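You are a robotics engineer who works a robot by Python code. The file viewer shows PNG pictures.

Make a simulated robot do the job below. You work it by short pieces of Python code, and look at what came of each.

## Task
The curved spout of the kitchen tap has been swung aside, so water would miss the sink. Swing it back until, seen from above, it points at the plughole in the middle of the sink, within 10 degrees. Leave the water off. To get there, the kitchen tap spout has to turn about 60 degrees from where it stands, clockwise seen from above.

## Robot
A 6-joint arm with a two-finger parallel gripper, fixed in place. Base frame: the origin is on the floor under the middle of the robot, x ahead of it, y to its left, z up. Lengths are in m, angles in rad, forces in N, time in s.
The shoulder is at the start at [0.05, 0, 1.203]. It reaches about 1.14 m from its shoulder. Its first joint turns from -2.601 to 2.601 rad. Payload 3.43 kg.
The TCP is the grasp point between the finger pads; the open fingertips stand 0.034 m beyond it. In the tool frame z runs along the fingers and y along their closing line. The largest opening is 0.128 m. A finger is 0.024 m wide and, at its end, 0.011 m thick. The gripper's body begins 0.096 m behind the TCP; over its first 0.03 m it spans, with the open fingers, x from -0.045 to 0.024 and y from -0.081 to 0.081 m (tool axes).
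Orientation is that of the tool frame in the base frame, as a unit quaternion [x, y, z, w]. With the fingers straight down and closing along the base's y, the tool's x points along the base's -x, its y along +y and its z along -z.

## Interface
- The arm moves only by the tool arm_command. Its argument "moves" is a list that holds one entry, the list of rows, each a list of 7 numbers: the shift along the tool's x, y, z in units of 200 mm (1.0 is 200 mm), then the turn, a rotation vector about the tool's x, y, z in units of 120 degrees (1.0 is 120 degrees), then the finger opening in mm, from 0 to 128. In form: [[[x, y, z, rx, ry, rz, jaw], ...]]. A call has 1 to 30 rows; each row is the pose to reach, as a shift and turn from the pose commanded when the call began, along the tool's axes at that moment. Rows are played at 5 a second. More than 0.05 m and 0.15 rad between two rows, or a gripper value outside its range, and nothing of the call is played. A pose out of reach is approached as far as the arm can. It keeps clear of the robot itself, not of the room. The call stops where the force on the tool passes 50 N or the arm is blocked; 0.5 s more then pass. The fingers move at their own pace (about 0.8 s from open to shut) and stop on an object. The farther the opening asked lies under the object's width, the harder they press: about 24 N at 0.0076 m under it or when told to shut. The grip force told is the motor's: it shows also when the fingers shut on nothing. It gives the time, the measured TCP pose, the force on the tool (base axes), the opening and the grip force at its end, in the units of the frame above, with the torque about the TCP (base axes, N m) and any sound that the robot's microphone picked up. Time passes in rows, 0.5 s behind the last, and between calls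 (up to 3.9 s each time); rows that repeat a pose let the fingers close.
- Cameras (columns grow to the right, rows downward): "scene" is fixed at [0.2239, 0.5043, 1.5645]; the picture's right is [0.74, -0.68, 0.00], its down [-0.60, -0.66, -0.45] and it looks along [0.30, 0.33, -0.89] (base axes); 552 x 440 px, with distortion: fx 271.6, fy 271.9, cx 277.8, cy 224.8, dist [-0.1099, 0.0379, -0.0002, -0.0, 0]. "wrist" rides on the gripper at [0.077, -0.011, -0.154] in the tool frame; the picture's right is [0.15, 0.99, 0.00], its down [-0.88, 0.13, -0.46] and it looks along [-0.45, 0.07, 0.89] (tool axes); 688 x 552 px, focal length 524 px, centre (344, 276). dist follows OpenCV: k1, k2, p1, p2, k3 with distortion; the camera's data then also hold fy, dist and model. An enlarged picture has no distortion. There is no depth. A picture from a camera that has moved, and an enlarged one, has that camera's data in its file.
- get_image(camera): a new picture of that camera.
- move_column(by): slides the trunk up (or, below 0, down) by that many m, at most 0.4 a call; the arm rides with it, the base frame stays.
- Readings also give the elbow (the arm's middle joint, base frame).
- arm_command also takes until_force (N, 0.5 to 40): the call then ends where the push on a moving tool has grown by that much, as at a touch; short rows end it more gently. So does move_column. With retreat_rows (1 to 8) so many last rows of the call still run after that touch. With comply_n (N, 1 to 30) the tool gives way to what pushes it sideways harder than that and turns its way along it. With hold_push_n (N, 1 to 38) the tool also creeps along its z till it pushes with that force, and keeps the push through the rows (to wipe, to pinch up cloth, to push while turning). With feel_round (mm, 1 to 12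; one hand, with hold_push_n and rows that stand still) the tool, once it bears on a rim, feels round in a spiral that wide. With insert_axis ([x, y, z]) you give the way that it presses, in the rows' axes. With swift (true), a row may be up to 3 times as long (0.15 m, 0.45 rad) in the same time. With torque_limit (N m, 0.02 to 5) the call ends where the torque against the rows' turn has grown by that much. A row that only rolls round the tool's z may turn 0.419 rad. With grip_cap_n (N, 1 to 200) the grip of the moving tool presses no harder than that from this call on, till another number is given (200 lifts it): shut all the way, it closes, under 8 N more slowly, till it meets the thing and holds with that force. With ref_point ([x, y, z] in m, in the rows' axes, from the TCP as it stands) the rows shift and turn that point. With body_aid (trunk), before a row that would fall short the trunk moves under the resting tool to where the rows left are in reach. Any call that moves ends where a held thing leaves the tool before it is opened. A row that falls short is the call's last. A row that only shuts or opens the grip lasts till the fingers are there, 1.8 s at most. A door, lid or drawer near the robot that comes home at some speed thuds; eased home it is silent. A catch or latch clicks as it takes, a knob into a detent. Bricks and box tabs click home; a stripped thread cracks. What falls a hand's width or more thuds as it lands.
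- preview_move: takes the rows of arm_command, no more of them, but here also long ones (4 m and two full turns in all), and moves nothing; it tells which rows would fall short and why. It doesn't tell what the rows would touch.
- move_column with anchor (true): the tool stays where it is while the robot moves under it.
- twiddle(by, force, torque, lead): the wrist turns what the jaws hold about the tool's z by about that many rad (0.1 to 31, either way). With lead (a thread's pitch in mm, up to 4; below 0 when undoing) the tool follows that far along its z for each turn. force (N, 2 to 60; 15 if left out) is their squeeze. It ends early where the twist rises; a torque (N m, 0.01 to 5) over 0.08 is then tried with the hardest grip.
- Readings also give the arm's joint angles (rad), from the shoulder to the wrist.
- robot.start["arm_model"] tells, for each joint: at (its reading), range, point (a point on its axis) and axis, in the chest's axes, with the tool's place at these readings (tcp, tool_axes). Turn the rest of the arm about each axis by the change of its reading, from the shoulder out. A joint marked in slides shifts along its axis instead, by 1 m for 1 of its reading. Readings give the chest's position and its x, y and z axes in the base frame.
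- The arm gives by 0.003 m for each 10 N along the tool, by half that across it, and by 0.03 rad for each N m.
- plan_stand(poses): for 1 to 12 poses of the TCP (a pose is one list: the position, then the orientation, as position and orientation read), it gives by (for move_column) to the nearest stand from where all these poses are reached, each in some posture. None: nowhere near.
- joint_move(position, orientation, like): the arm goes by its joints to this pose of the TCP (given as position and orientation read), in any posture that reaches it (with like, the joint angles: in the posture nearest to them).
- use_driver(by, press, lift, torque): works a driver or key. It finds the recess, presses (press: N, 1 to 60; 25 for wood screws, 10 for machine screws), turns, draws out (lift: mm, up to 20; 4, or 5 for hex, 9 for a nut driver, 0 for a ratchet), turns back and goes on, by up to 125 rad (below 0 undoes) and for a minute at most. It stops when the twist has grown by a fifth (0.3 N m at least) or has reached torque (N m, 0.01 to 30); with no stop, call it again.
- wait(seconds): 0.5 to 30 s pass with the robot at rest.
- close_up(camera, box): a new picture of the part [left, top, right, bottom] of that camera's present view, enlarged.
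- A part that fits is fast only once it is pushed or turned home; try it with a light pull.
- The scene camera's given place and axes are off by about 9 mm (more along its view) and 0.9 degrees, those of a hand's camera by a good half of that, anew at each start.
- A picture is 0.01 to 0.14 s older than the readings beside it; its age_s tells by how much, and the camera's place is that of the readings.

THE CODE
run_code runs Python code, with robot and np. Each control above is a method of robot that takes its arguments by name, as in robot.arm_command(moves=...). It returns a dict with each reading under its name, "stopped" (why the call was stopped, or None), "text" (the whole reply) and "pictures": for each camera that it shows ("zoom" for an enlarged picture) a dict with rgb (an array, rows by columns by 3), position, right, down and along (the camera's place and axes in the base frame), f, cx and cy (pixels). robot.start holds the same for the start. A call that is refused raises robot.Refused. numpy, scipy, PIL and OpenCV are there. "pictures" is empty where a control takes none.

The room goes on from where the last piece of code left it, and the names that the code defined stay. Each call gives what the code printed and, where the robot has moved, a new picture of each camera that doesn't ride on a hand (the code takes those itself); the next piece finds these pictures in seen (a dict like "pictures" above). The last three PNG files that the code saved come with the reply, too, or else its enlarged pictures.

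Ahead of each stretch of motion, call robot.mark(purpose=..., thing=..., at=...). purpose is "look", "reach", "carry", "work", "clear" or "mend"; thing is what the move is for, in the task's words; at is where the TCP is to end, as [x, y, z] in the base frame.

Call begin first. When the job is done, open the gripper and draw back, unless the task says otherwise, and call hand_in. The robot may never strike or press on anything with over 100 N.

Request:
begin()

```text
The code runs in /workdir/runs/start0.
time: 0.0
position: [0.3864, 0.4504, 1.2225]
orientation: [0.0, 1.0, 0.001, 0.002]
ft_force: [0.7, -0.6, 0.1]
torque: [-0.01, -0.02, 0.04]
grip_width: 0.128
finger_force: 0.0
joint angles: [-0.929, 2.014, 0.0, 0.101, 0.0, -2.011, 0.929]
elbow: [0.3293, 0.3794, 1.4264]
trunk travel left (down, up): [-0.678, 0.032]
chest position: [0.0009, 0.0, 1.2022]
chest axes: [[1.0, 0.0, 0.0001], [0.0, 1.0, -0.0001], [-0.0001, 0.0001, 1.0]]
at 0 s; pictures: scene
```

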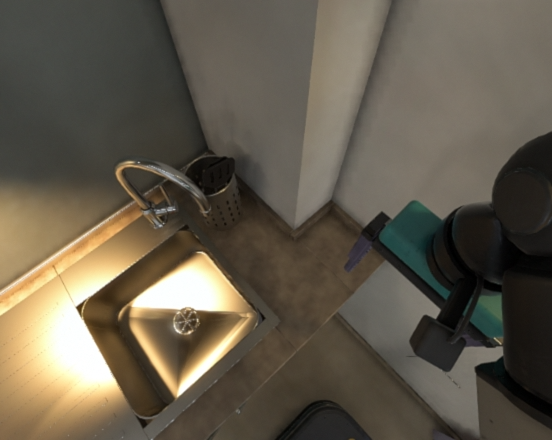

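```python
import pprint
from PIL import Image
s=robot.start
pprint.pprint({k:v for k,v in s.items() if k not in('pictures','text')})
for k,p in s['pictures'].items(): print(k,{a:b for a,b in p.items() if a!='rgb'})
z1=robot.close_up(camera='scene',box=[95,130,255,258]); Image.fromarray(z1['pictures']['zoom']['rgb']).save('z1.png')
print({a:b for a,b in z1['pictures']['zoom'].items() if a!='rgb'})
z2=robot.close_up(camera='scene',box=[0,120,380,440]); Image.fromarray(z2['pictures']['zoom']['rgb']).save('z2.png')
w0=robot.get_image(camera='wrist'); Image.fromarray(w0['pictures']['wrist']['rgb']).save('w0.png')
print({a:b for a,b in w0['pictures']['wrist'].items() if a!='rgb'})
```

```text
{'arm_model': {'at': [-0.92904, 2.01446, 0.0, 0.1021, 0.0, -2.0101, 0.92904],
               'axis': [[-0.0001, 0.0001, -1.0],
                        [0.801, -0.5986, -0.0001],
                        [0.0, 0.0, 0.0],
                        [0.5407, 0.7235, 0.4292],
                        [0.5407, 0.7235, 0.4292],
                        [0.801, -0.5986, -0.0001],
                        [0.0025, 0.0036, -1.0]],
               'point': [[0.0502, -0.0001, -0.1299],
                         [0.0502, -0.0001, 0.0001],
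                         [0.2665, 0.2893, 0.1718],
                         [0.3324, 0.3776, 0.2242],
                         [0.3324, 0.3776, 0.2242],
                         [0.3865, 0.4499, 0.2671],
                         [0.3867, 0.4502, 0.2021]],
               'range': [[-2.56563, 2.56563],
                         [0.66323, 2.40855],
                         [0.0, 0.0],
                         [0.0, 0.38397],
                         [-2.86234, 2.86234],
                         [-2.00713, 2.00713],
                         [-3.00197, 3.00197]],
               'slides': [False, False, False, True, False, False, False],
               'tcp': [0.3871, 0.4508, 0.0211],
               'tool_axes': [[-1.0, 0.0, -0.0025],
                             [0.0, 1.0, 0.0036],
                             [0.0025, 0.0036, -1.0]]},
 'chest axes': [[1.0, 0.0, 0.0001],
                [0.0, 1.0, -0.0001],
                [-0.0001, 0.0001, 1.0]],
 'chest position': [0.0009, 0.0, 1.2022],
 'elbow': [0.3293, 0.3794, 1.4264],
 'finger_force': 0.0,
 'ft_force': [0.7, -0.6, 0.1],
 'grip_width': 0.128,
 'joint angles': [-0.929, 2.014, 0.0, 0.101, 0.0, -2.011, 0.929],
 'orientation': [0.0, 1.0, 0.001, 0.002],
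 'position': [0.3864, 0.4504, 1.2225],
 'stopped': None,
 'time': 0.0,
 'torque': [-0.01, -0.02, 0.04],
 'trunk travel left (down, up)': [-0.678, 0.032]}
scene {'position': array([0.2239, 0.5043, 1.5645]), 'right': array([ 0.7378, -0.6751,  0.    ]), 'down': array([-0.6038, -0.6599, -0.4471]), 'along': array([ 0.3018,  0.3299, -0.8945]), 'f': 271.6, 'cx': 277.8, 'cy': 224.8, 'fy': 271.9, 'dist': array([-0.1099,  0.0379, -0.0002, -0.    ,  0.    ]), 'model': 'radial', 'age_s': 0.056}
wrist {'position': array([0.3087, 0.4388, 1.3752]), 'right': array([-0.146 ,  0.9893,  0.0041]), 'down': array([0.8797, 0.1279, 0.4579]), 'along': array([ 0.4524,  0.0705, -0.889 ]), 'f': 523.6, 'cx': 344.0, 'cy': 276.0, 'age_s': 0.025}
{'position': array([0.2239, 0.5043, 1.5645]), 'right': array([ 0.7378, -0.6751,  0.    ]), 'down': array([-0.6038, -0.6599, -0.4471]), 'along': array([ 0.3018,  0.3299, -0.8945]), 'f': 878.8, 'cx': 625.7, 'cy': 327.0, 'age_s': 0.056}
{'position': array([0.3087, 0.4388, 1.3752]), 'right': array([-0.146 ,  0.9893,  0.0041]), 'down': array([0.8797, 0.1279, 0.4579]), 'along': array([ 0.4524,  0.0705, -0.889 ]), 'f': 523.6, 'cx': 344.0, 'cy': 276.0, 'age_s': 0.025}
at 0 s; pictures: z1.png, z2.png, w0.png
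```

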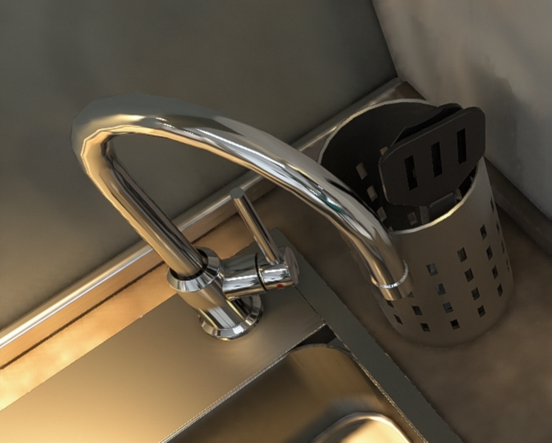

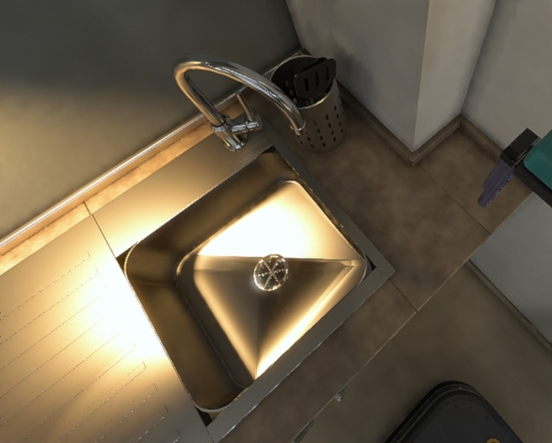

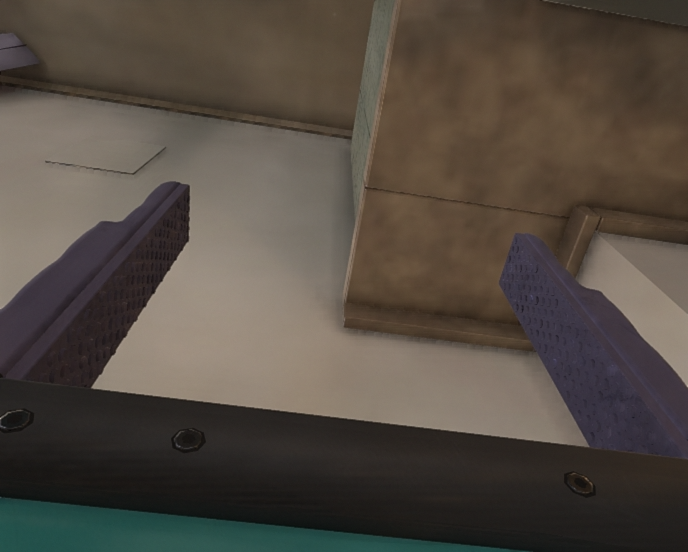

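```python
import cv2
def ray(p,u,v):
    if 'dist' in p and p.get('dist') is not None:
        K=np.array([[p['f'],0,p['cx']],[0,p.get('fy',p['f']),p['cy']],[0,0,1]])
        x,y=cv2.undistortPoints(np.array([[[u,v]]],float),K,np.array(p['dist'],float))[0,0]
    else:
        x=(u-p['cx'])/p['f']; y=(v-p['cy'])/p.get('fy',p['f'])
    d=np.array(p['right'])*x+np.array(p['down'])*y+np.array(p['along'])
    return np.array(p['position']),d/np.linalg.norm(d)
def onz(p,u,v,z):
    o,d=ray(p,u,v); return o+d*(z-o[2])/d[2]
def tri(*rs):
    A=np.zeros((3,3));b=np.zeros(3)
    for o,d in rs:
        M=np.eye(3)-np.outer(d,d);A+=M;b+=M@o
    X=np.linalg.solve(A,b)
    return X,[np.linalg.norm(np.cross(X-o,d)) for o,d in rs]
def proj(p,X):
    X=np.atleast_2d(X)-np.array(p['position'])
    x=X@np.array(p['right']);y=X@np.array(p['down']);z=X@np.array(p['along'])
    x=x/z;y=y/z
    if p.get('dist') is not None:
        k1,k2,p1,p2,k3=p['dist'];r2=x*x+y*y;g=1+k1*r2+k2*r2*r2+k3*r2**3
        x,y=x*g+2*p1*x*y+p2*(r2+2*x*x),y*g+p1*(r2+2*y*y)+2*p2*x*y
    return np.c_[x*p['f']+p['cx'],y*p.get('fy',p['f'])+p['cy']]
Z1=z1['pictures']['zoom'];Z2=z2['pictures']['zoom'];W0=w0['pictures']['wrist'];S0=s['pictures']['scene']
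Z3=robot.close_up(camera='scene',box=[270,180,400,284])['pictures']['zoom']
Image.fromarray(Z3['rgb']).resize((1104,884),Image.LANCZOS).save('z3.png')
print(Z3['rgb'].shape)
print(tri(ray(Z2,487,233),ray(W0,366,187)))
Z4=robot.close_up(camera='wrist',box=[330,120,688,407])['pictures']['zoom']
Image.fromarray(Z4['rgb']).save('z4.png')
Image.fromarray(Z1['rgb']).resize((1104,886),Image.LANCZOS).save('z1.png')
print(Z1['rgb'].shape)
```

```text
(443, 552, 3)
(array([0.47435579, 0.48936782, 0.84242822]), [np.float64(0.002144050840382), np.float64(0.0021440508403821495)])
(443, 552, 3)
at 0 s; pictures: z3.png, z4.png, z1.png
```

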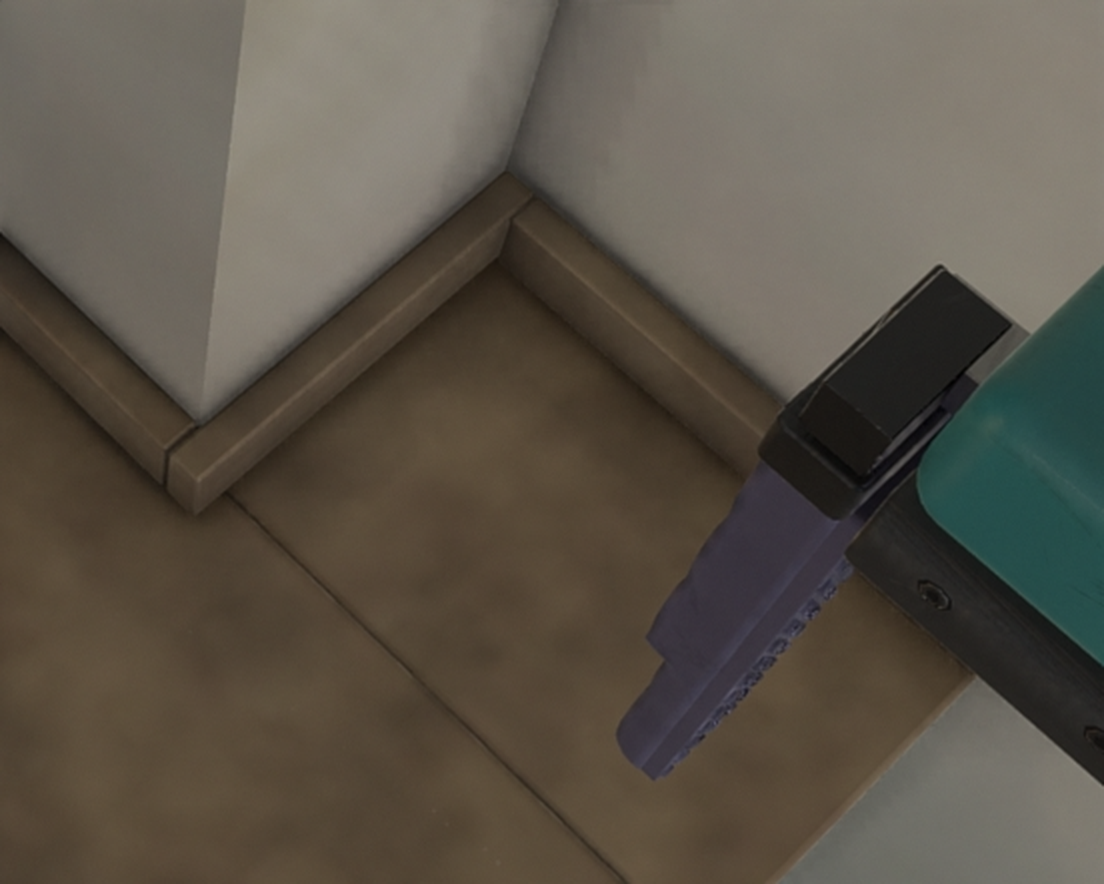

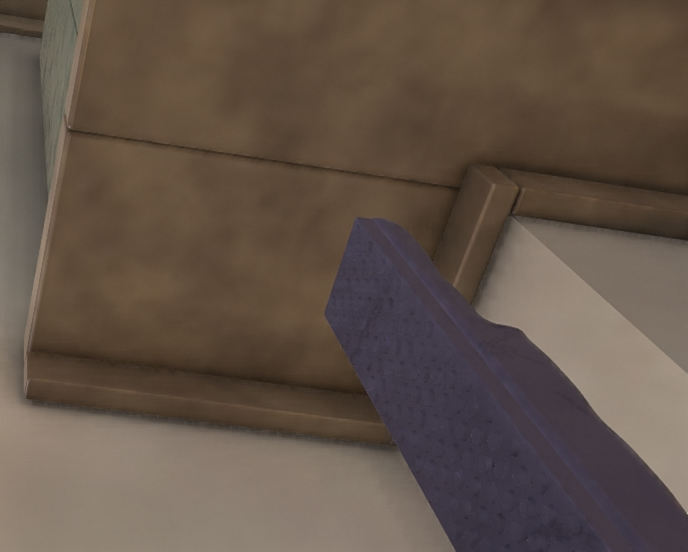

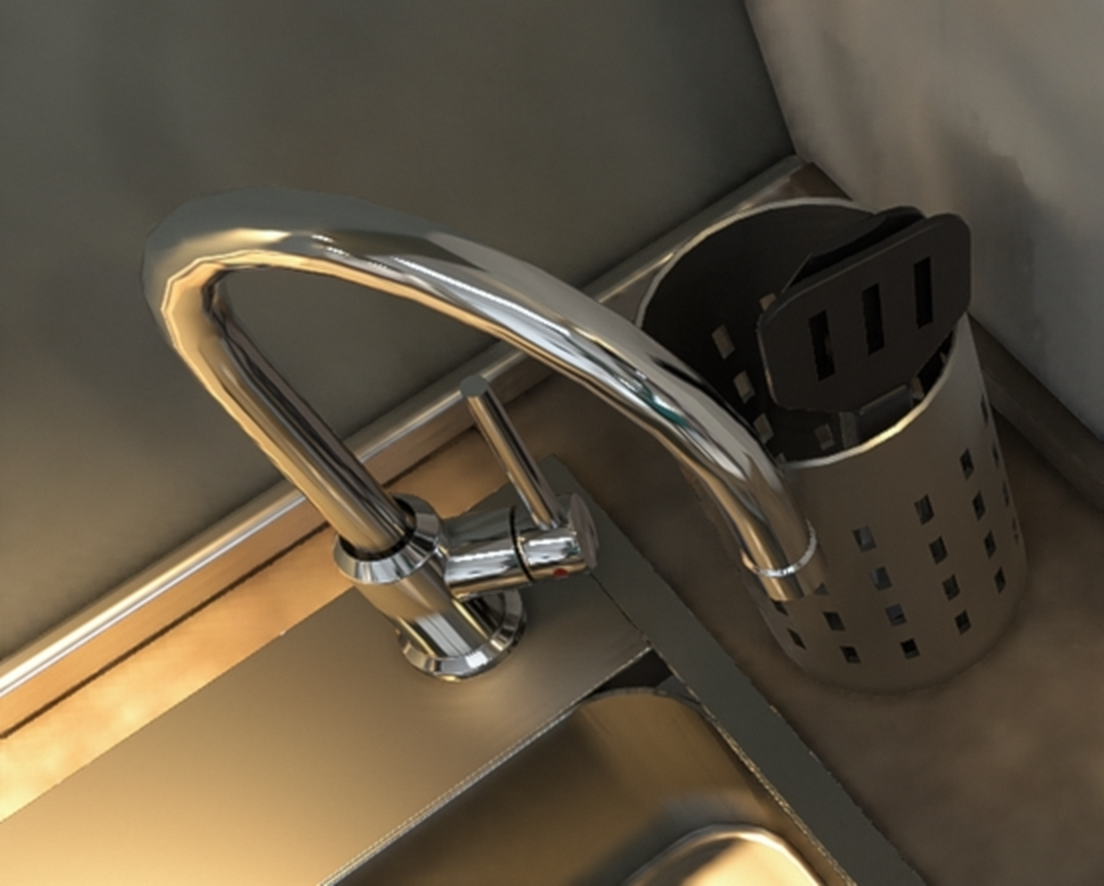

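```python
np.set_printoptions(precision=4,suppress=True)
print(tri(ray(Z3,229/2,492/2),ray(Z4,459,188)))
print(tri(ray(Z3,200/2,425/2),ray(Z4,513,215)))
for h in (0.85,0.9):
    print('h',h)
    print('tap base',onz(Z1,462/2,632/2,h))
    print('sink corners',[onz(Z2,*q,h) for q in [(275,147),(375,268),(207,426),(115,258)]])
    print('outer',[onz(Z2,*q,h) for q in [(395,271),(84,203)]])
    print('column corner',onz(Z3,98,257,h), 'back',onz(Z1,400,80,h+.03))
    print('front edge',onz(Z2,487,233,h),onz(Z2,416,311,h),onz(Z2,300,435,h))
    for dz in (.12,.16,.2): print('plug',dz,onz(Z2,271,272,h-dz))
    print('holder',onz(Z1,450,290,h))
    for zz in (1.0,1.05,1.1,1.15): print('tip',onz(Z1,790/2,575/2,zz))
```

```text
(array([0.459 , 0.6842, 0.8981]), [np.float64(0.0019008946438599237), np.float64(0.0019008946438598714)])
(array([0.4583, 0.6987, 0.9284]), [np.float64(0.0011430796706681156), np.float64(0.0011430796706678535)])
h 0.85
tap base [0.2062 1.0198 0.85  ]
sink corners [array([0.2656, 0.9458, 0.85  ]), array([0.2608, 0.5932, 0.85  ]), array([-0.1037,  0.5938,  0.85  ]), array([-0.1055,  0.9539,  0.85  ])]
outer [array([0.2858, 0.5628, 0.85  ]), array([-0.1076,  1.1078,  0.85  ])]
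column corner [0.4639 0.6994 0.85  ] back [0.475  1.1175 0.88  ]
front edge [0.4738 0.4902 0.85  ] [0.2669 0.4849 0.85  ] [0.0016 0.4817 0.85  ]
plug 0.12 [0.0874 0.7608 0.73  ]
plug 0.16 [0.0809 0.7731 0.69  ]
plug 0.2 [0.0744 0.7854 0.65  ]
holder [0.3705 0.9063 0.85  ]
tip [0.3112 0.8508 1.    ]
tip [0.3035 0.8201 1.05  ]
tip [0.2957 0.7895 1.1   ]
tip [0.288  0.7588 1.15  ]
h 0.9
tap base [0.2074 0.9838 0.9   ]
sink corners [array([0.2627, 0.9149, 0.9   ]), array([0.2582, 0.587 , 0.9   ]), array([-0.0808,  0.5876,  0.9   ]), array([-0.0824,  0.9224,  0.9   ])]
outer [array([0.2815, 0.5587, 0.9   ]), array([-0.0844,  1.0656,  0.9   ])]
column corner [0.4471 0.6858 0.9   ] back [0.4566 1.0727 0.93  ]
front edge [0.4564 0.4912 0.9   ] [0.2639 0.4863 0.9   ] [0.0172 0.4833 0.9   ]
plug 0.12 [0.0956 0.7454 0.78  ]
plug 0.16 [0.0891 0.7577 0.74  ]
plug 0.2 [0.0825 0.77   0.7   ]
holder [0.3603 0.8781 0.9   ]
tip [0.3112 0.8508 1.    ]
tip [0.3035 0.8201 1.05  ]
tip [0.2957 0.7895 1.1   ]
tip [0.288  0.7588 1.15  ]
at 0 s; pictures: none, as the robot has not moved
```

```python
from scipy.optimize import least_squares
from scipy.spatial.transform import Rotation as Rot, Slerp
cl=np.array([(372,525),(320,465),(260,395),(205,330),(183,275),(210,235),(270,226),(350,238),(440,268),(530,315),(620,372),(700,437),(755,500),(780,550),(792,580)])/2
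def model(bx,by,ang,R,zc,n=200,end=np.pi):
    d=np.array([np.cos(ang),np.sin(ang),0]);b=np.array([bx,by,0])
    P=[b+[0,0,z] for z in np.linspace(.9,zc,n)]
    P+=[b+d*(R-R*np.cos(t))+[0,0,zc+R*np.sin(t)] for t in np.linspace(0,end,n*2)]
    return np.array(P)
def res(x):
    P=proj(Z1,model(*x,end=3.5))
    r=[np.min(np.linalg.norm(P-c,axis=1)) for c in cl[:-2]]
    return np.r_[r,proj(Z1,[x[0],x[1],.903])[0]-[231,316]]
f=least_squares(res,[.207,.984,-1.0,.09,1.1],diff_step=1e-3)
print(f.x,np.degrees(f.x[2]),f.fun)
bx,by,ang,R,zc=f.x
n=np.array([-np.sin(ang),np.cos(ang),0])
for c in cl:
    o,d=ray(Z1,*c);X=o+d*((np.array([bx,by,0])-o)@n)/(d@n);print(X,np.hypot(X[0]-bx,X[1]-by))
im=cv2.resize(Z1['rgb'],None,fx=2,fy=2)
for p in proj(Z1,model(*f.x))[::6]: cv2.circle(im,tuple((p*2).astype(int)),2,(255,0,0),-1)
Image.fromarray(im).save('fit.png')
```

```text
[ 0.2084  0.9814 -1.0389  0.0933  1.0942] -59.52246607557137 [ 0.4904  0.5763  0.9882  0.3251  0.8692  0.8026  0.6438  0.8242  0.9472
  1.0209  1.403   0.8186  1.4893  0.9401 -0.4429]
[0.2086 0.981  0.9908] 0.0003973009691509145
[0.2087 0.9809 1.0328] 0.0005950635933564415
[0.2089 0.9804 1.0762] 0.0011330551975322076
[0.2093 0.9797 1.1121] 0.0019139285817505668
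[0.2152 0.9698 1.1436] 0.013487550573392683
[0.2282 0.9477 1.1707] 0.039093580175587374
[0.2418 0.9246 1.1839] 0.06584881675363191
[0.2555 0.9012 1.1884] 0.0929967852713109
[0.2686 0.879  1.1851] 0.11875058551490052
[0.2798 0.86   1.173 ] 0.14087544494056267
[0.2904 0.842  1.1549] 0.16178639577307308
[0.299  0.8274 1.1294] 0.17872062538204828
[0.3036 0.8195 1.0984] 0.18785165000464274
[0.3038 0.8192 1.0676] 0.18824339919732958
[0.3033 0.82   1.0469] 0.18723486180087076
at 0 s; pictures: fit.png
```

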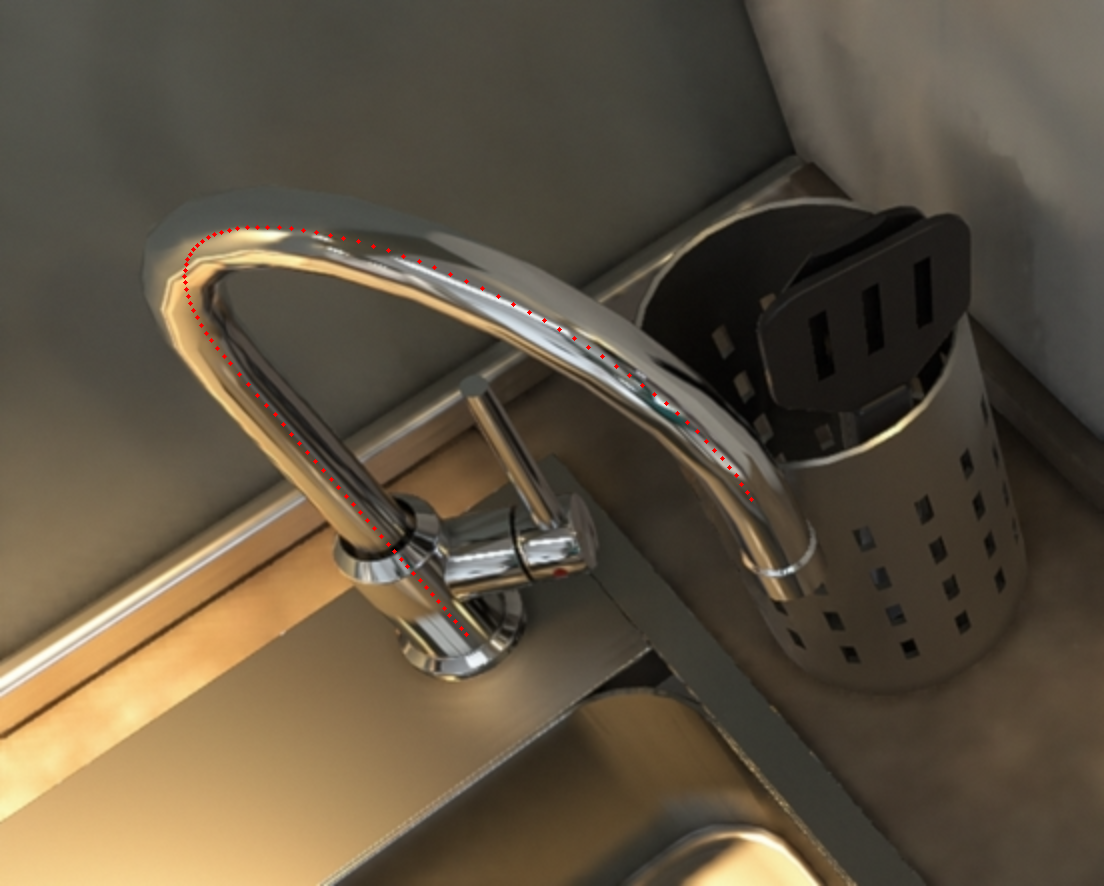

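```python
UP=np.array([0,0,1.])
def gpose(b,ang,R,zc,tilt,back=0):
    d=np.array([np.cos(ang),np.sin(ang),0])
    out=d*np.sin(tilt)+UP*np.cos(tilt)
    p=np.array([b[0],b[1],zc])+d*R+out*(R+back)
    z=-out;x=d*np.cos(tilt)-UP*np.sin(tilt);y=np.cross(z,x)
    return p,Rot.from_matrix(np.c_[x,y,z])
def rows(cur,poses):
    p0,R0=cur
    return [[*(R0.inv().apply(p-p0)/.2).tolist(),*((R0.inv()*Q).as_rotvec()/np.radians(120)).tolist(),float(j)] for p,Q,j in poses]
def ease(n,a=.25):
    t=(np.arange(n)+.5)/n
    v=np.minimum(1,np.minimum(t,1-t)/a);return np.cumsum(v)/v.sum()
cur=(np.array(s['position']),Rot.from_quat(s['orientation']))
tilt=np.radians(30)
pre=gpose((bx,by),ang,R,zc,tilt,.10);print(pre[0],pre[1].as_matrix())
sl=Slerp([0,1],Rot.concatenate([cur[1],pre[1]]))
mid=np.array([.27,.62,1.25])
path=[((1-t)**2*cur[0]+2*t*(1-t)*mid+t*t*pre[0],sl(min(t,1)),128+(70-128)*min(1,t*1.5)) for t in ease(21)]
for p,Q,j in path[::2]:
    pts=np.array([[x,y,z] for x in(-.05,.03) for y in(-.09,.09) for z in(-.096,-.16)]+[[.11,y,-.16] for y in(-.04,.02)]+[[x,y,-.25] for x in(-.06,.06) for y in(-.06,.06)])
    Wd=Q.apply(pts)+p
    print(p,round(np.min(np.hypot(np.maximum(0,.458-Wd[:,0]),np.maximum(0,.70-Wd[:,1]))),3))
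rw=rows(cur,path)
print(np.max([(path[i][1].inv()*path[i+1][1]).magnitude() for i in range(20)]))
print(robot.preview_move(moves=[rw])['text'])
full=path[2::3]+[(*gpose((bx,by),ang-np.radians(a),R,zc,tilt),70) for a in range(0,61,10)]+[(*gpose((bx,by),ang-np.radians(60),R,zc,tilt,.15),70)]
print(robot.preview_move(moves=[rows(cur,full)])['text'])
```

```text
[0.3047 0.8176 1.2617] [[ 0.4392 -0.8618 -0.2536]
 [-0.7464 -0.5072  0.4309]
 [-0.5     0.     -0.866 ]]
[0.385  0.4525 1.2228] 0.159
[0.3742 0.4689 1.2254] 0.147
[0.3547 0.5023 1.2304] 0.137
[0.3334 0.5468 1.2366] 0.152
[0.3169 0.5923 1.2422] 0.161
[0.3053 0.6387 1.2473] 0.101
[0.2986 0.686  1.2519] 0.059
[0.2968 0.7341 1.2559] 0.054
[0.2994 0.7797 1.2593] 0.034
[0.3031 0.8081 1.2611] 0.025
[0.3047 0.8176 1.2617] 0.013
0.13579513525224654
would fall short: row 5, 6, 7, 8, 9, 10, 11, 12, 13, 14, 15, 16, 17, 18, 19, 20, 21 (row 5: the arm would meet the robot's body; short by 0.019 m and 0.105 rad; another posture of the arm reaches the last pose; with body_aid the robot looks for a place from which the rows are in reach)
would fall short: row 2, 3, 4, 5, 6, 7, 8, 9, 10, 11, 12, 13, 14 (row 2: the arm would meet the robot's body; short by 0.045 m and 0.244 rad; another posture of the arm reaches the last pose; with body_aid the robot looks for a place from which the rows are in reach)
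at 0 s; pictures: scene
```

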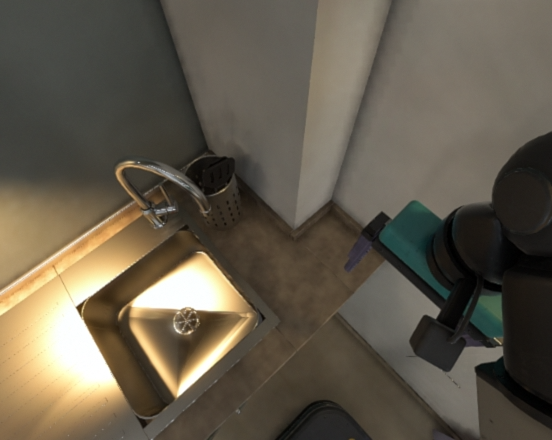

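```python
def approach(pre,mid,n=24,t0=.2,tt=.6,jaw=70,extra=0):
    z0=cur[1].as_matrix()[:,2];z1_=pre[1].as_matrix()[:,2]
    def swing(z):
        ax=np.cross(z0,z);a=np.arctan2(np.linalg.norm(ax),z0@z)
        return Rot.from_rotvec(ax/max(1e-9,np.linalg.norm(ax))*a)
    roll=((swing(z1_)*cur[1]).inv()*pre[1]).as_rotvec()[2]
    out=[];e=ease(n);k0=int(round(t0*n));er=np.r_[np.zeros(k0),ease(n-k0,.15)];kt=int(round(tt*n));et=np.r_[ease(kt,.3),np.ones(n-kt)]
    for t,r,w in zip(e,er,et):
        z=z0*(1-w)+z1_*w+extra*np.sin(np.pi*t)*np.array([.5,.85,0]);z/=np.linalg.norm(z)
        out.append(((1-t)**2*cur[0]+2*t*(1-t)*mid+t*t*pre[0],swing(z)*cur[1]*Rot.from_rotvec([0,0,roll*r]),128+(jaw-128)*min(1,t*1.5)))
    return out
for td in (25,30,40):
  tilt=np.radians(td);pre=gpose((bx,by),ang,R,zc,tilt,.08)
  for t0,ex in ((.2,0),(.4,0),(0.1,.3)):
    path=approach(pre,np.array([.3,.65,1.23]),n=28,t0=t0,extra=ex)
    print(td,t0,ex,robot.preview_move(moves=[rows(cur,path)])['text'])
    full=path[1::2]+[(*gpose((bx,by),ang-np.radians(a),R,zc,tilt),70) for a in range(0,61,10)]+[(*gpose((bx,by),ang-np.radians(60),R,zc,tilt,.12),70)]
    print('   full',robot.preview_move(moves=[rows(cur,full)])['text'])
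```

```text
25 0.2 0 would fall short: row 13, 14, 15, 16, 17, 18, 19, 20, 21, 22, 23, 24, 25, 26, 27, 28 (row 13: the arm would meet the robot's body; short by 0.013 m and 0.087 rad; another posture of the arm reaches the last pose; with body_aid the robot looks for a place from which the rows are in reach)
   full would fall short: row 7, 8, 9, 10, 11, 12, 13, 14, 15, 16, 17, 18, 19, 20, 21, 22 (row 7: the arm would meet the robot's body; short by 0.032 m and 0.209 rad; another posture of the arm reaches the last pose; with body_aid the robot looks for a place from which the rows are in reach)
25 0.4 0 every row is in reach
   full every row is in reach
25 0.1 0.3 every row is in reach
   full every row is in reach
30 0.2 0 would fall short: row 13, 14, 15, 16, 17, 18, 19, 20, 21, 22, 23, 24, 25, 26, 27, 28 (row 13: the arm would meet the robot's body; short by 0.005 m and 0.035 rad; another posture of the arm reaches the last pose; with body_aid the robot looks for a place from which the rows are in reach)
   full would fall short: row 7, 8, 9, 10, 11, 12, 13, 14, 15, 16 (row 7: the arm would meet the robot's body; short by 0.023 m and 0.157 rad; another posture of the arm reaches the last pose; with body_aid the robot looks for a place from which the rows are in reach)
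30 0.4 0 every row is in reach
   full every row is in reach
30 0.1 0.3 every row is in reach
   full every row is in reach
40 0.2 0 every row is in reach
   full every row is in reach
40 0.4 0 every row is in reach
   full every row is in reach
40 0.1 0.3 every row is in reach
   full every row is in reach
at 0 s; pictures: scene
```

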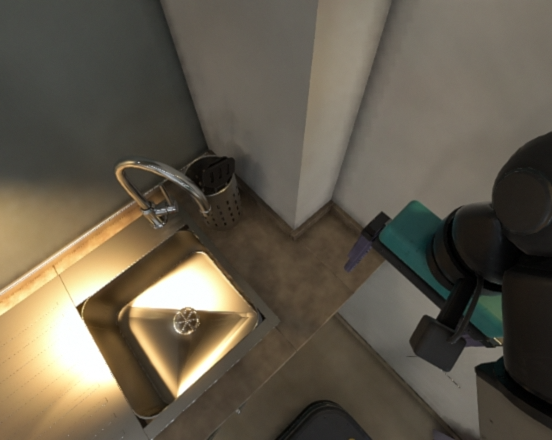

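```python
tilt=np.radians(25);pre=gpose((bx,by),ang,R,zc,tilt,.08)
ok=None
for t0,ex in ((.25,.15),(.25,.2),(.2,.3),(.1,.3)):
    path=approach(pre,np.array([.29,.65,1.24]),n=25,t0=t0,extra=ex)
    pp=[(*cur,128)]+path
    mr=max((a[1].inv()*b[1]).magnitude() for a,b in zip(pp,pp[1:]));ms=max(np.linalg.norm(a[0]-b[0]) for a,b in zip(pp,pp[1:]))
    t=robot.preview_move(moves=[rows(cur,path)])['text'];print(t0,ex,mr,ms,t)
    if t.startswith('every') and mr<.15: ok=path;break
if ok:
    robot.mark(purpose='reach',thing='kitchen tap spout',at=pre[0].tolist())
    r=robot.arm_command(moves=[rows(cur,ok)]);print(r['text'])
    cur=ok[-1][:2]
    W1=robot.get_image(camera='wrist')['pictures']['wrist'];Image.fromarray(W1['rgb']).resize((1376,1104),Image.LANCZOS).save('w1.png')
```

```text
0.25 0.15 0.13743447126496994 0.022723399352371193 every row is in reach
time: 5.4
position: [0.2927, 0.8386, 1.2547]
orientation: [0.848, -0.485, -0.186, -0.108]
ft_force: [0.2, -0.4, -0.8]
torque: [0.01, 0.0, 0.01]
grip_width: 0.0699
finger_force: 0.0
joint angles: [-1.194, 1.899, 0.0, 0.33, 0.339, -1.616, -0.843]
elbow: [0.3121, 0.6605, 1.4438]
joints allow a turn about the tool's z of: [3.84, -2.094]
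trunk travel left (down, up): [-0.678, 0.032]
chest position: [0.0008, 0.0, 1.2022]
chest axes: [[1.0, 0.0, 0.0002], [0.0, 1.0, 0.0], [-0.0002, 0.0, 1.0]]
at 5 s; pictures: scene, w1.png
```

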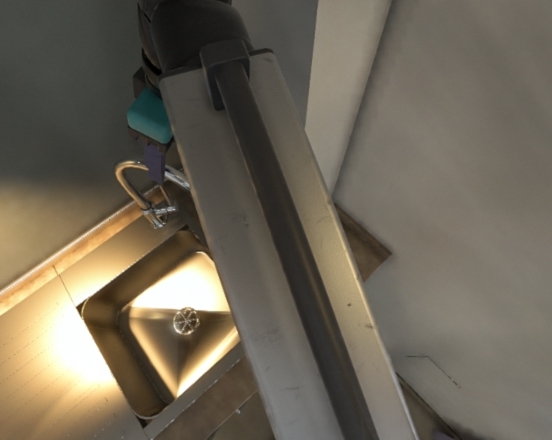

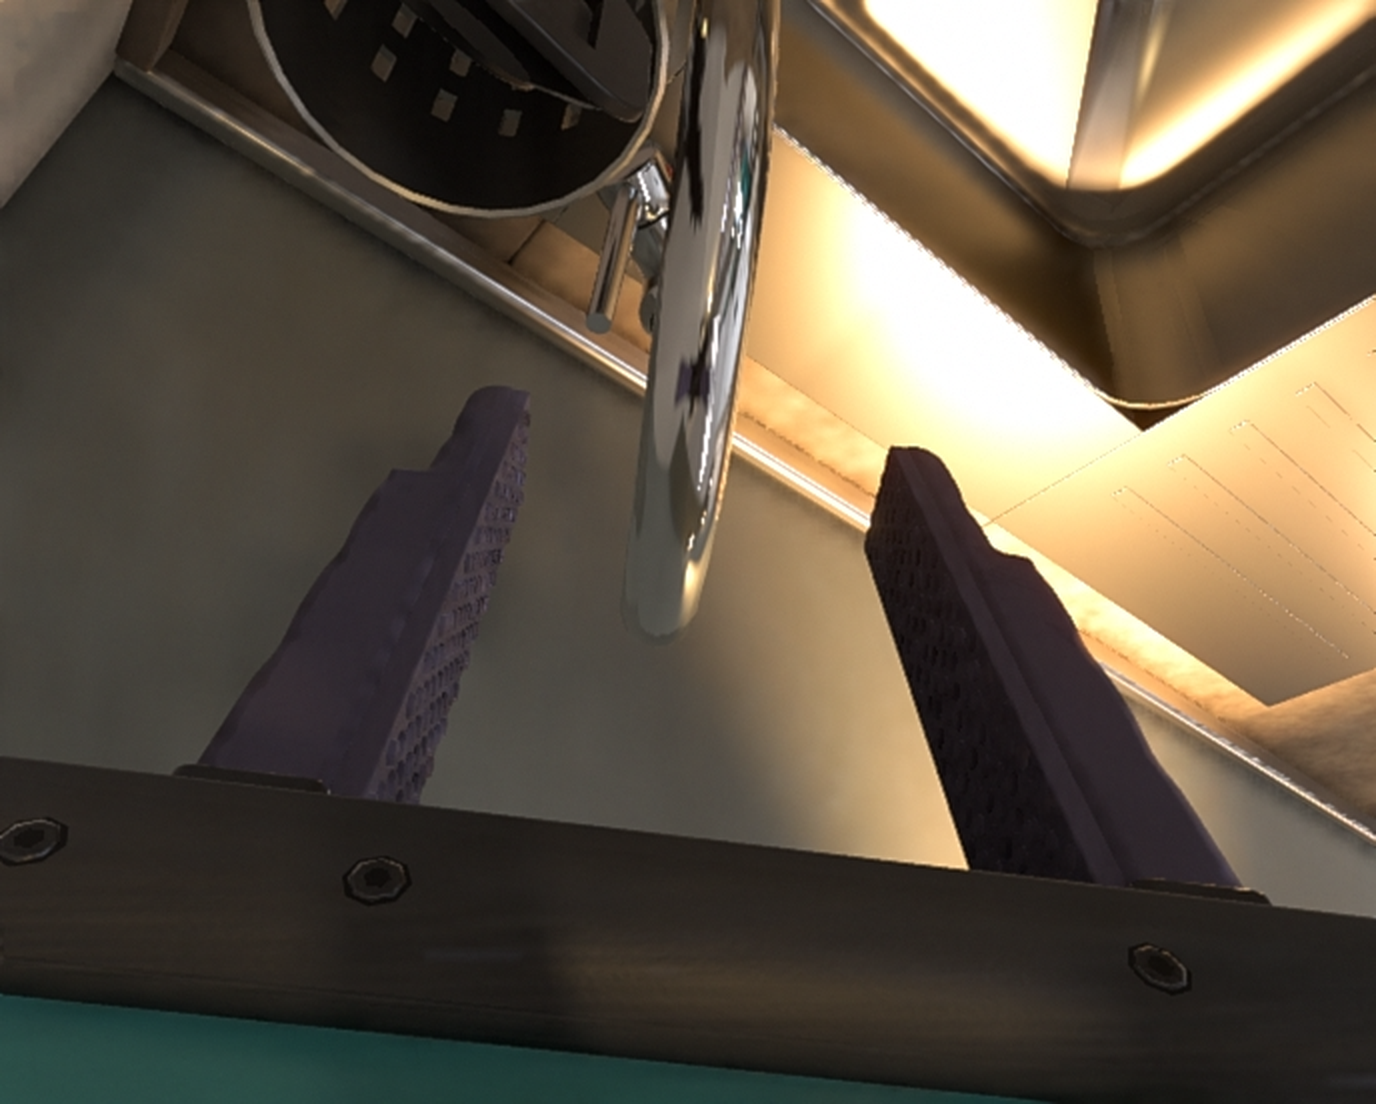

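```python
im=cv2.resize(W1['rgb'],None,fx=2,fy=2)
for p in proj(W1,model(*f.x))[::6]: cv2.circle(im,tuple((p*2).astype(int)),2,(255,0,0),-1)
g=gpose((bx,by),ang,R,zc,tilt)
cv2.circle(im,tuple((proj(W1,g[0])[0]*2).astype(int)),6,(0,255,0),-1)
Pm=np.array(r['position']);Qm=Rot.from_quat(r['orientation'])
for x in(-.012,.012):
  for y in(-.035,.035): cv2.circle(im,tuple((proj(W1,Pm+Qm.apply([x,y,.034]))[0]*2).astype(int)),4,(0,255,255),-1)
Image.fromarray(im).save('fit.png')
print('lever top',tri(ray(Z1,474/2,386/2),ray(W1,598/2,322/2)))
print('back corner',tri(ray(Z1,797/2,156/2),ray(W1,113/2,68/2)))
print('sink corner',tri(ray(Z2,115,258),ray(W1,1143/2,431/2)))
print('outer',tri(ray(Z2,91,214),ray(W1,985/2,525/2)))
print('spatula corner',tri(ray(Z1,768/2,315/2),ray(W1,630/2,118/2)))
print(g[0])
```

```text
lever top (array([0.2638, 0.9413, 1.0724]), [np.float64(0.0021260810835379263), np.float64(0.0021260810835375555)])
back corner (array([0.4397, 1.0359, 0.9765]), [np.float64(0.001709284346872745), np.float64(0.0017092843468726887)])
sink corner (array([-0.0774,  0.9169,  0.915 ]), [np.float64(0.003495453081245448), np.float64(0.003495453081245523)])
outer (array([-0.0791,  1.0303,  0.9128]), [np.float64(0.004968852838284663), np.float64(0.004968852838284652)])
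spatula corner (array([0.3265, 0.8181, 1.1755]), [np.float64(0.0037843725511719894), np.float64(0.003784372551171811)])
[0.2757 0.867  1.1788]
at 5 s; pictures: fit.png
```

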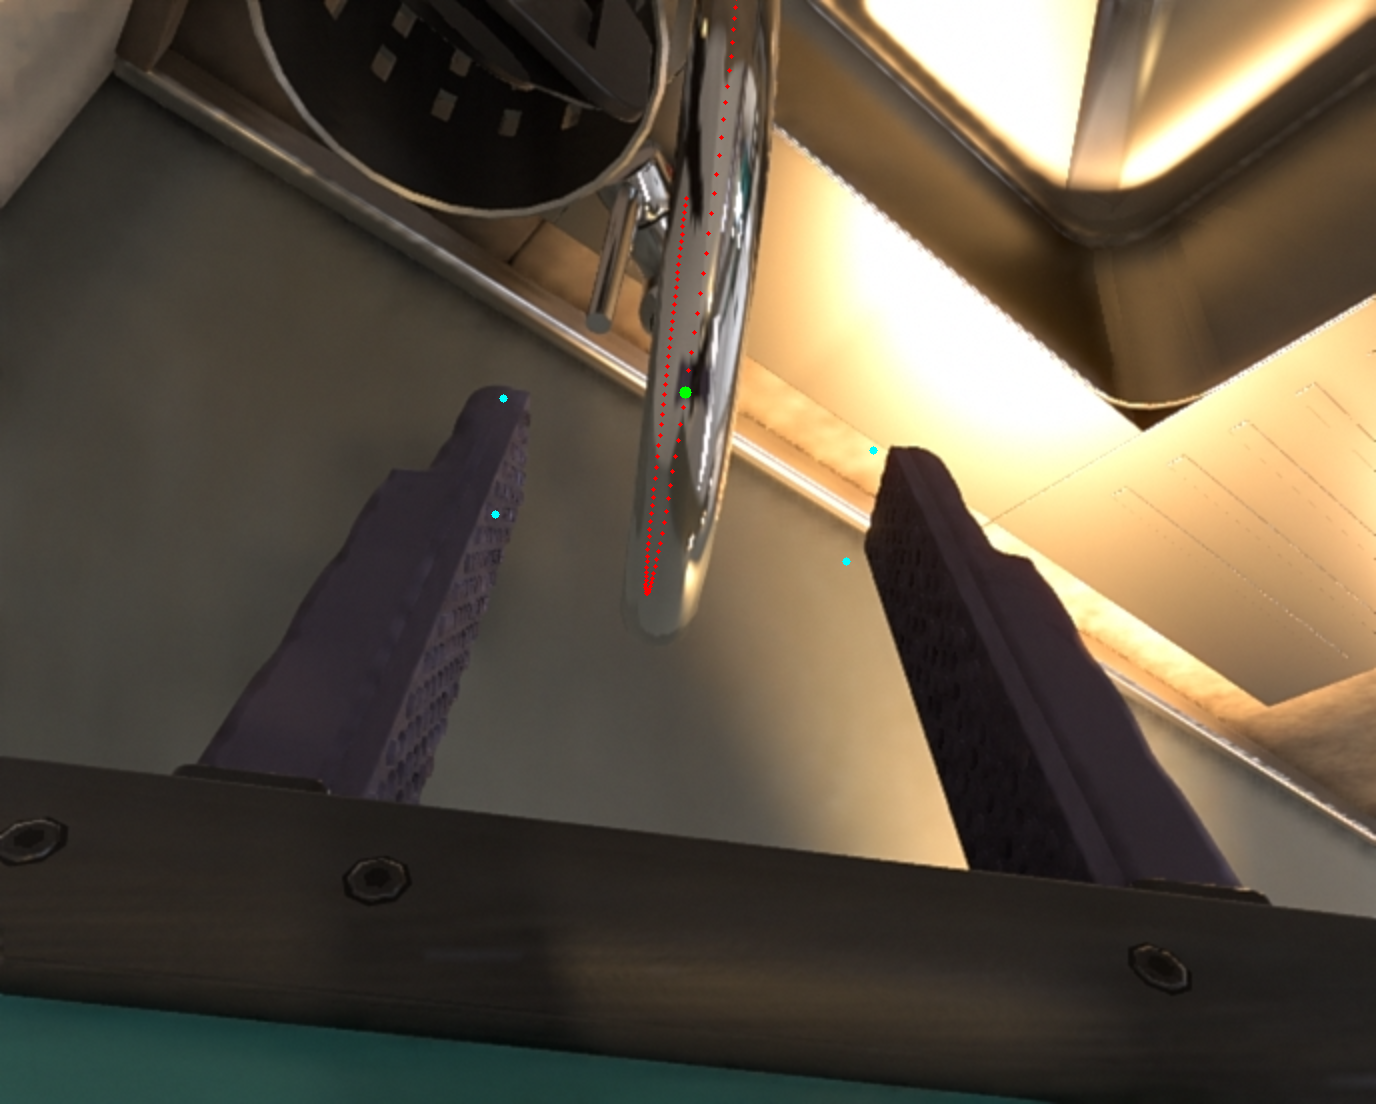

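```python
Z5=robot.close_up(camera='scene',box=[100,135,220,231])['pictures']['zoom']
im=cv2.resize(Z5['rgb'],None,fx=2,fy=2,interpolation=cv2.INTER_CUBIC)
im=(255*(im/255.)**.7).astype(np.uint8)
for x in(-.012,.012):
  for y in(-.035,.035,.046):
    q=proj(Z5,Pm+Qm.apply([x,y,.034]))[0]*2;print(x,y,q);cv2.circle(im,tuple(q.astype(int)),3,(0,255,255),-1)
Image.fromarray(im).save('z5.png')
im=cv2.resize(Z3['rgb'],None,fx=2,fy=2,interpolation=cv2.INTER_CUBIC)
P0=np.array(s['position']);Q0=Rot.from_quat(s['orientation'])
for x in(-.012,.012):
  for y in(.064,.075):
    q=proj(Z3,P0+Q0.apply([x,y,.034]))[0]*2;print(x,y,q);cv2.circle(im,tuple(q.astype(int)),3,(0,255,255),-1)
Image.fromarray(im).save('z3.png')
im=cv2.resize(W0['rgb'],None,fx=2,fy=2,interpolation=cv2.INTER_CUBIC)
for x in(-.012,.012):
  for y in(-.064,.064):
    q=proj(W0,P0+Q0.apply([x,y,.034]))[0]*2;print(x,y,q);cv2.circle(im,tuple(q.astype(int)),3,(0,255,255),-1)
Image.fromarray(im).save('w0.png')
```

```text
-0.012 -0.035 [626.8009  52.2534]
-0.012 0.035 [444.3464 328.5158]
-0.012 0.046 [413.2977 375.5279]
0.012 -0.035 [745.7675 114.517 ]
0.012 0.035 [574.2601 391.1304]
0.012 0.046 [545.107  438.1496]
-0.012 0.064 [763.823  701.7834]
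-0.012 0.075 [715.254  657.5648]
0.012 0.064 [673.4062 792.6222]
0.012 0.075 [624.7824 746.7459]
-0.012 -0.064 [349.316  483.9536]
-0.012 0.064 [989.4959 568.3024]
0.012 -0.064 [349.4237 364.8854]
0.012 0.064 [1023.9039  458.9642]
at 5 s; pictures: z5.png, z3.png, w0.png
```

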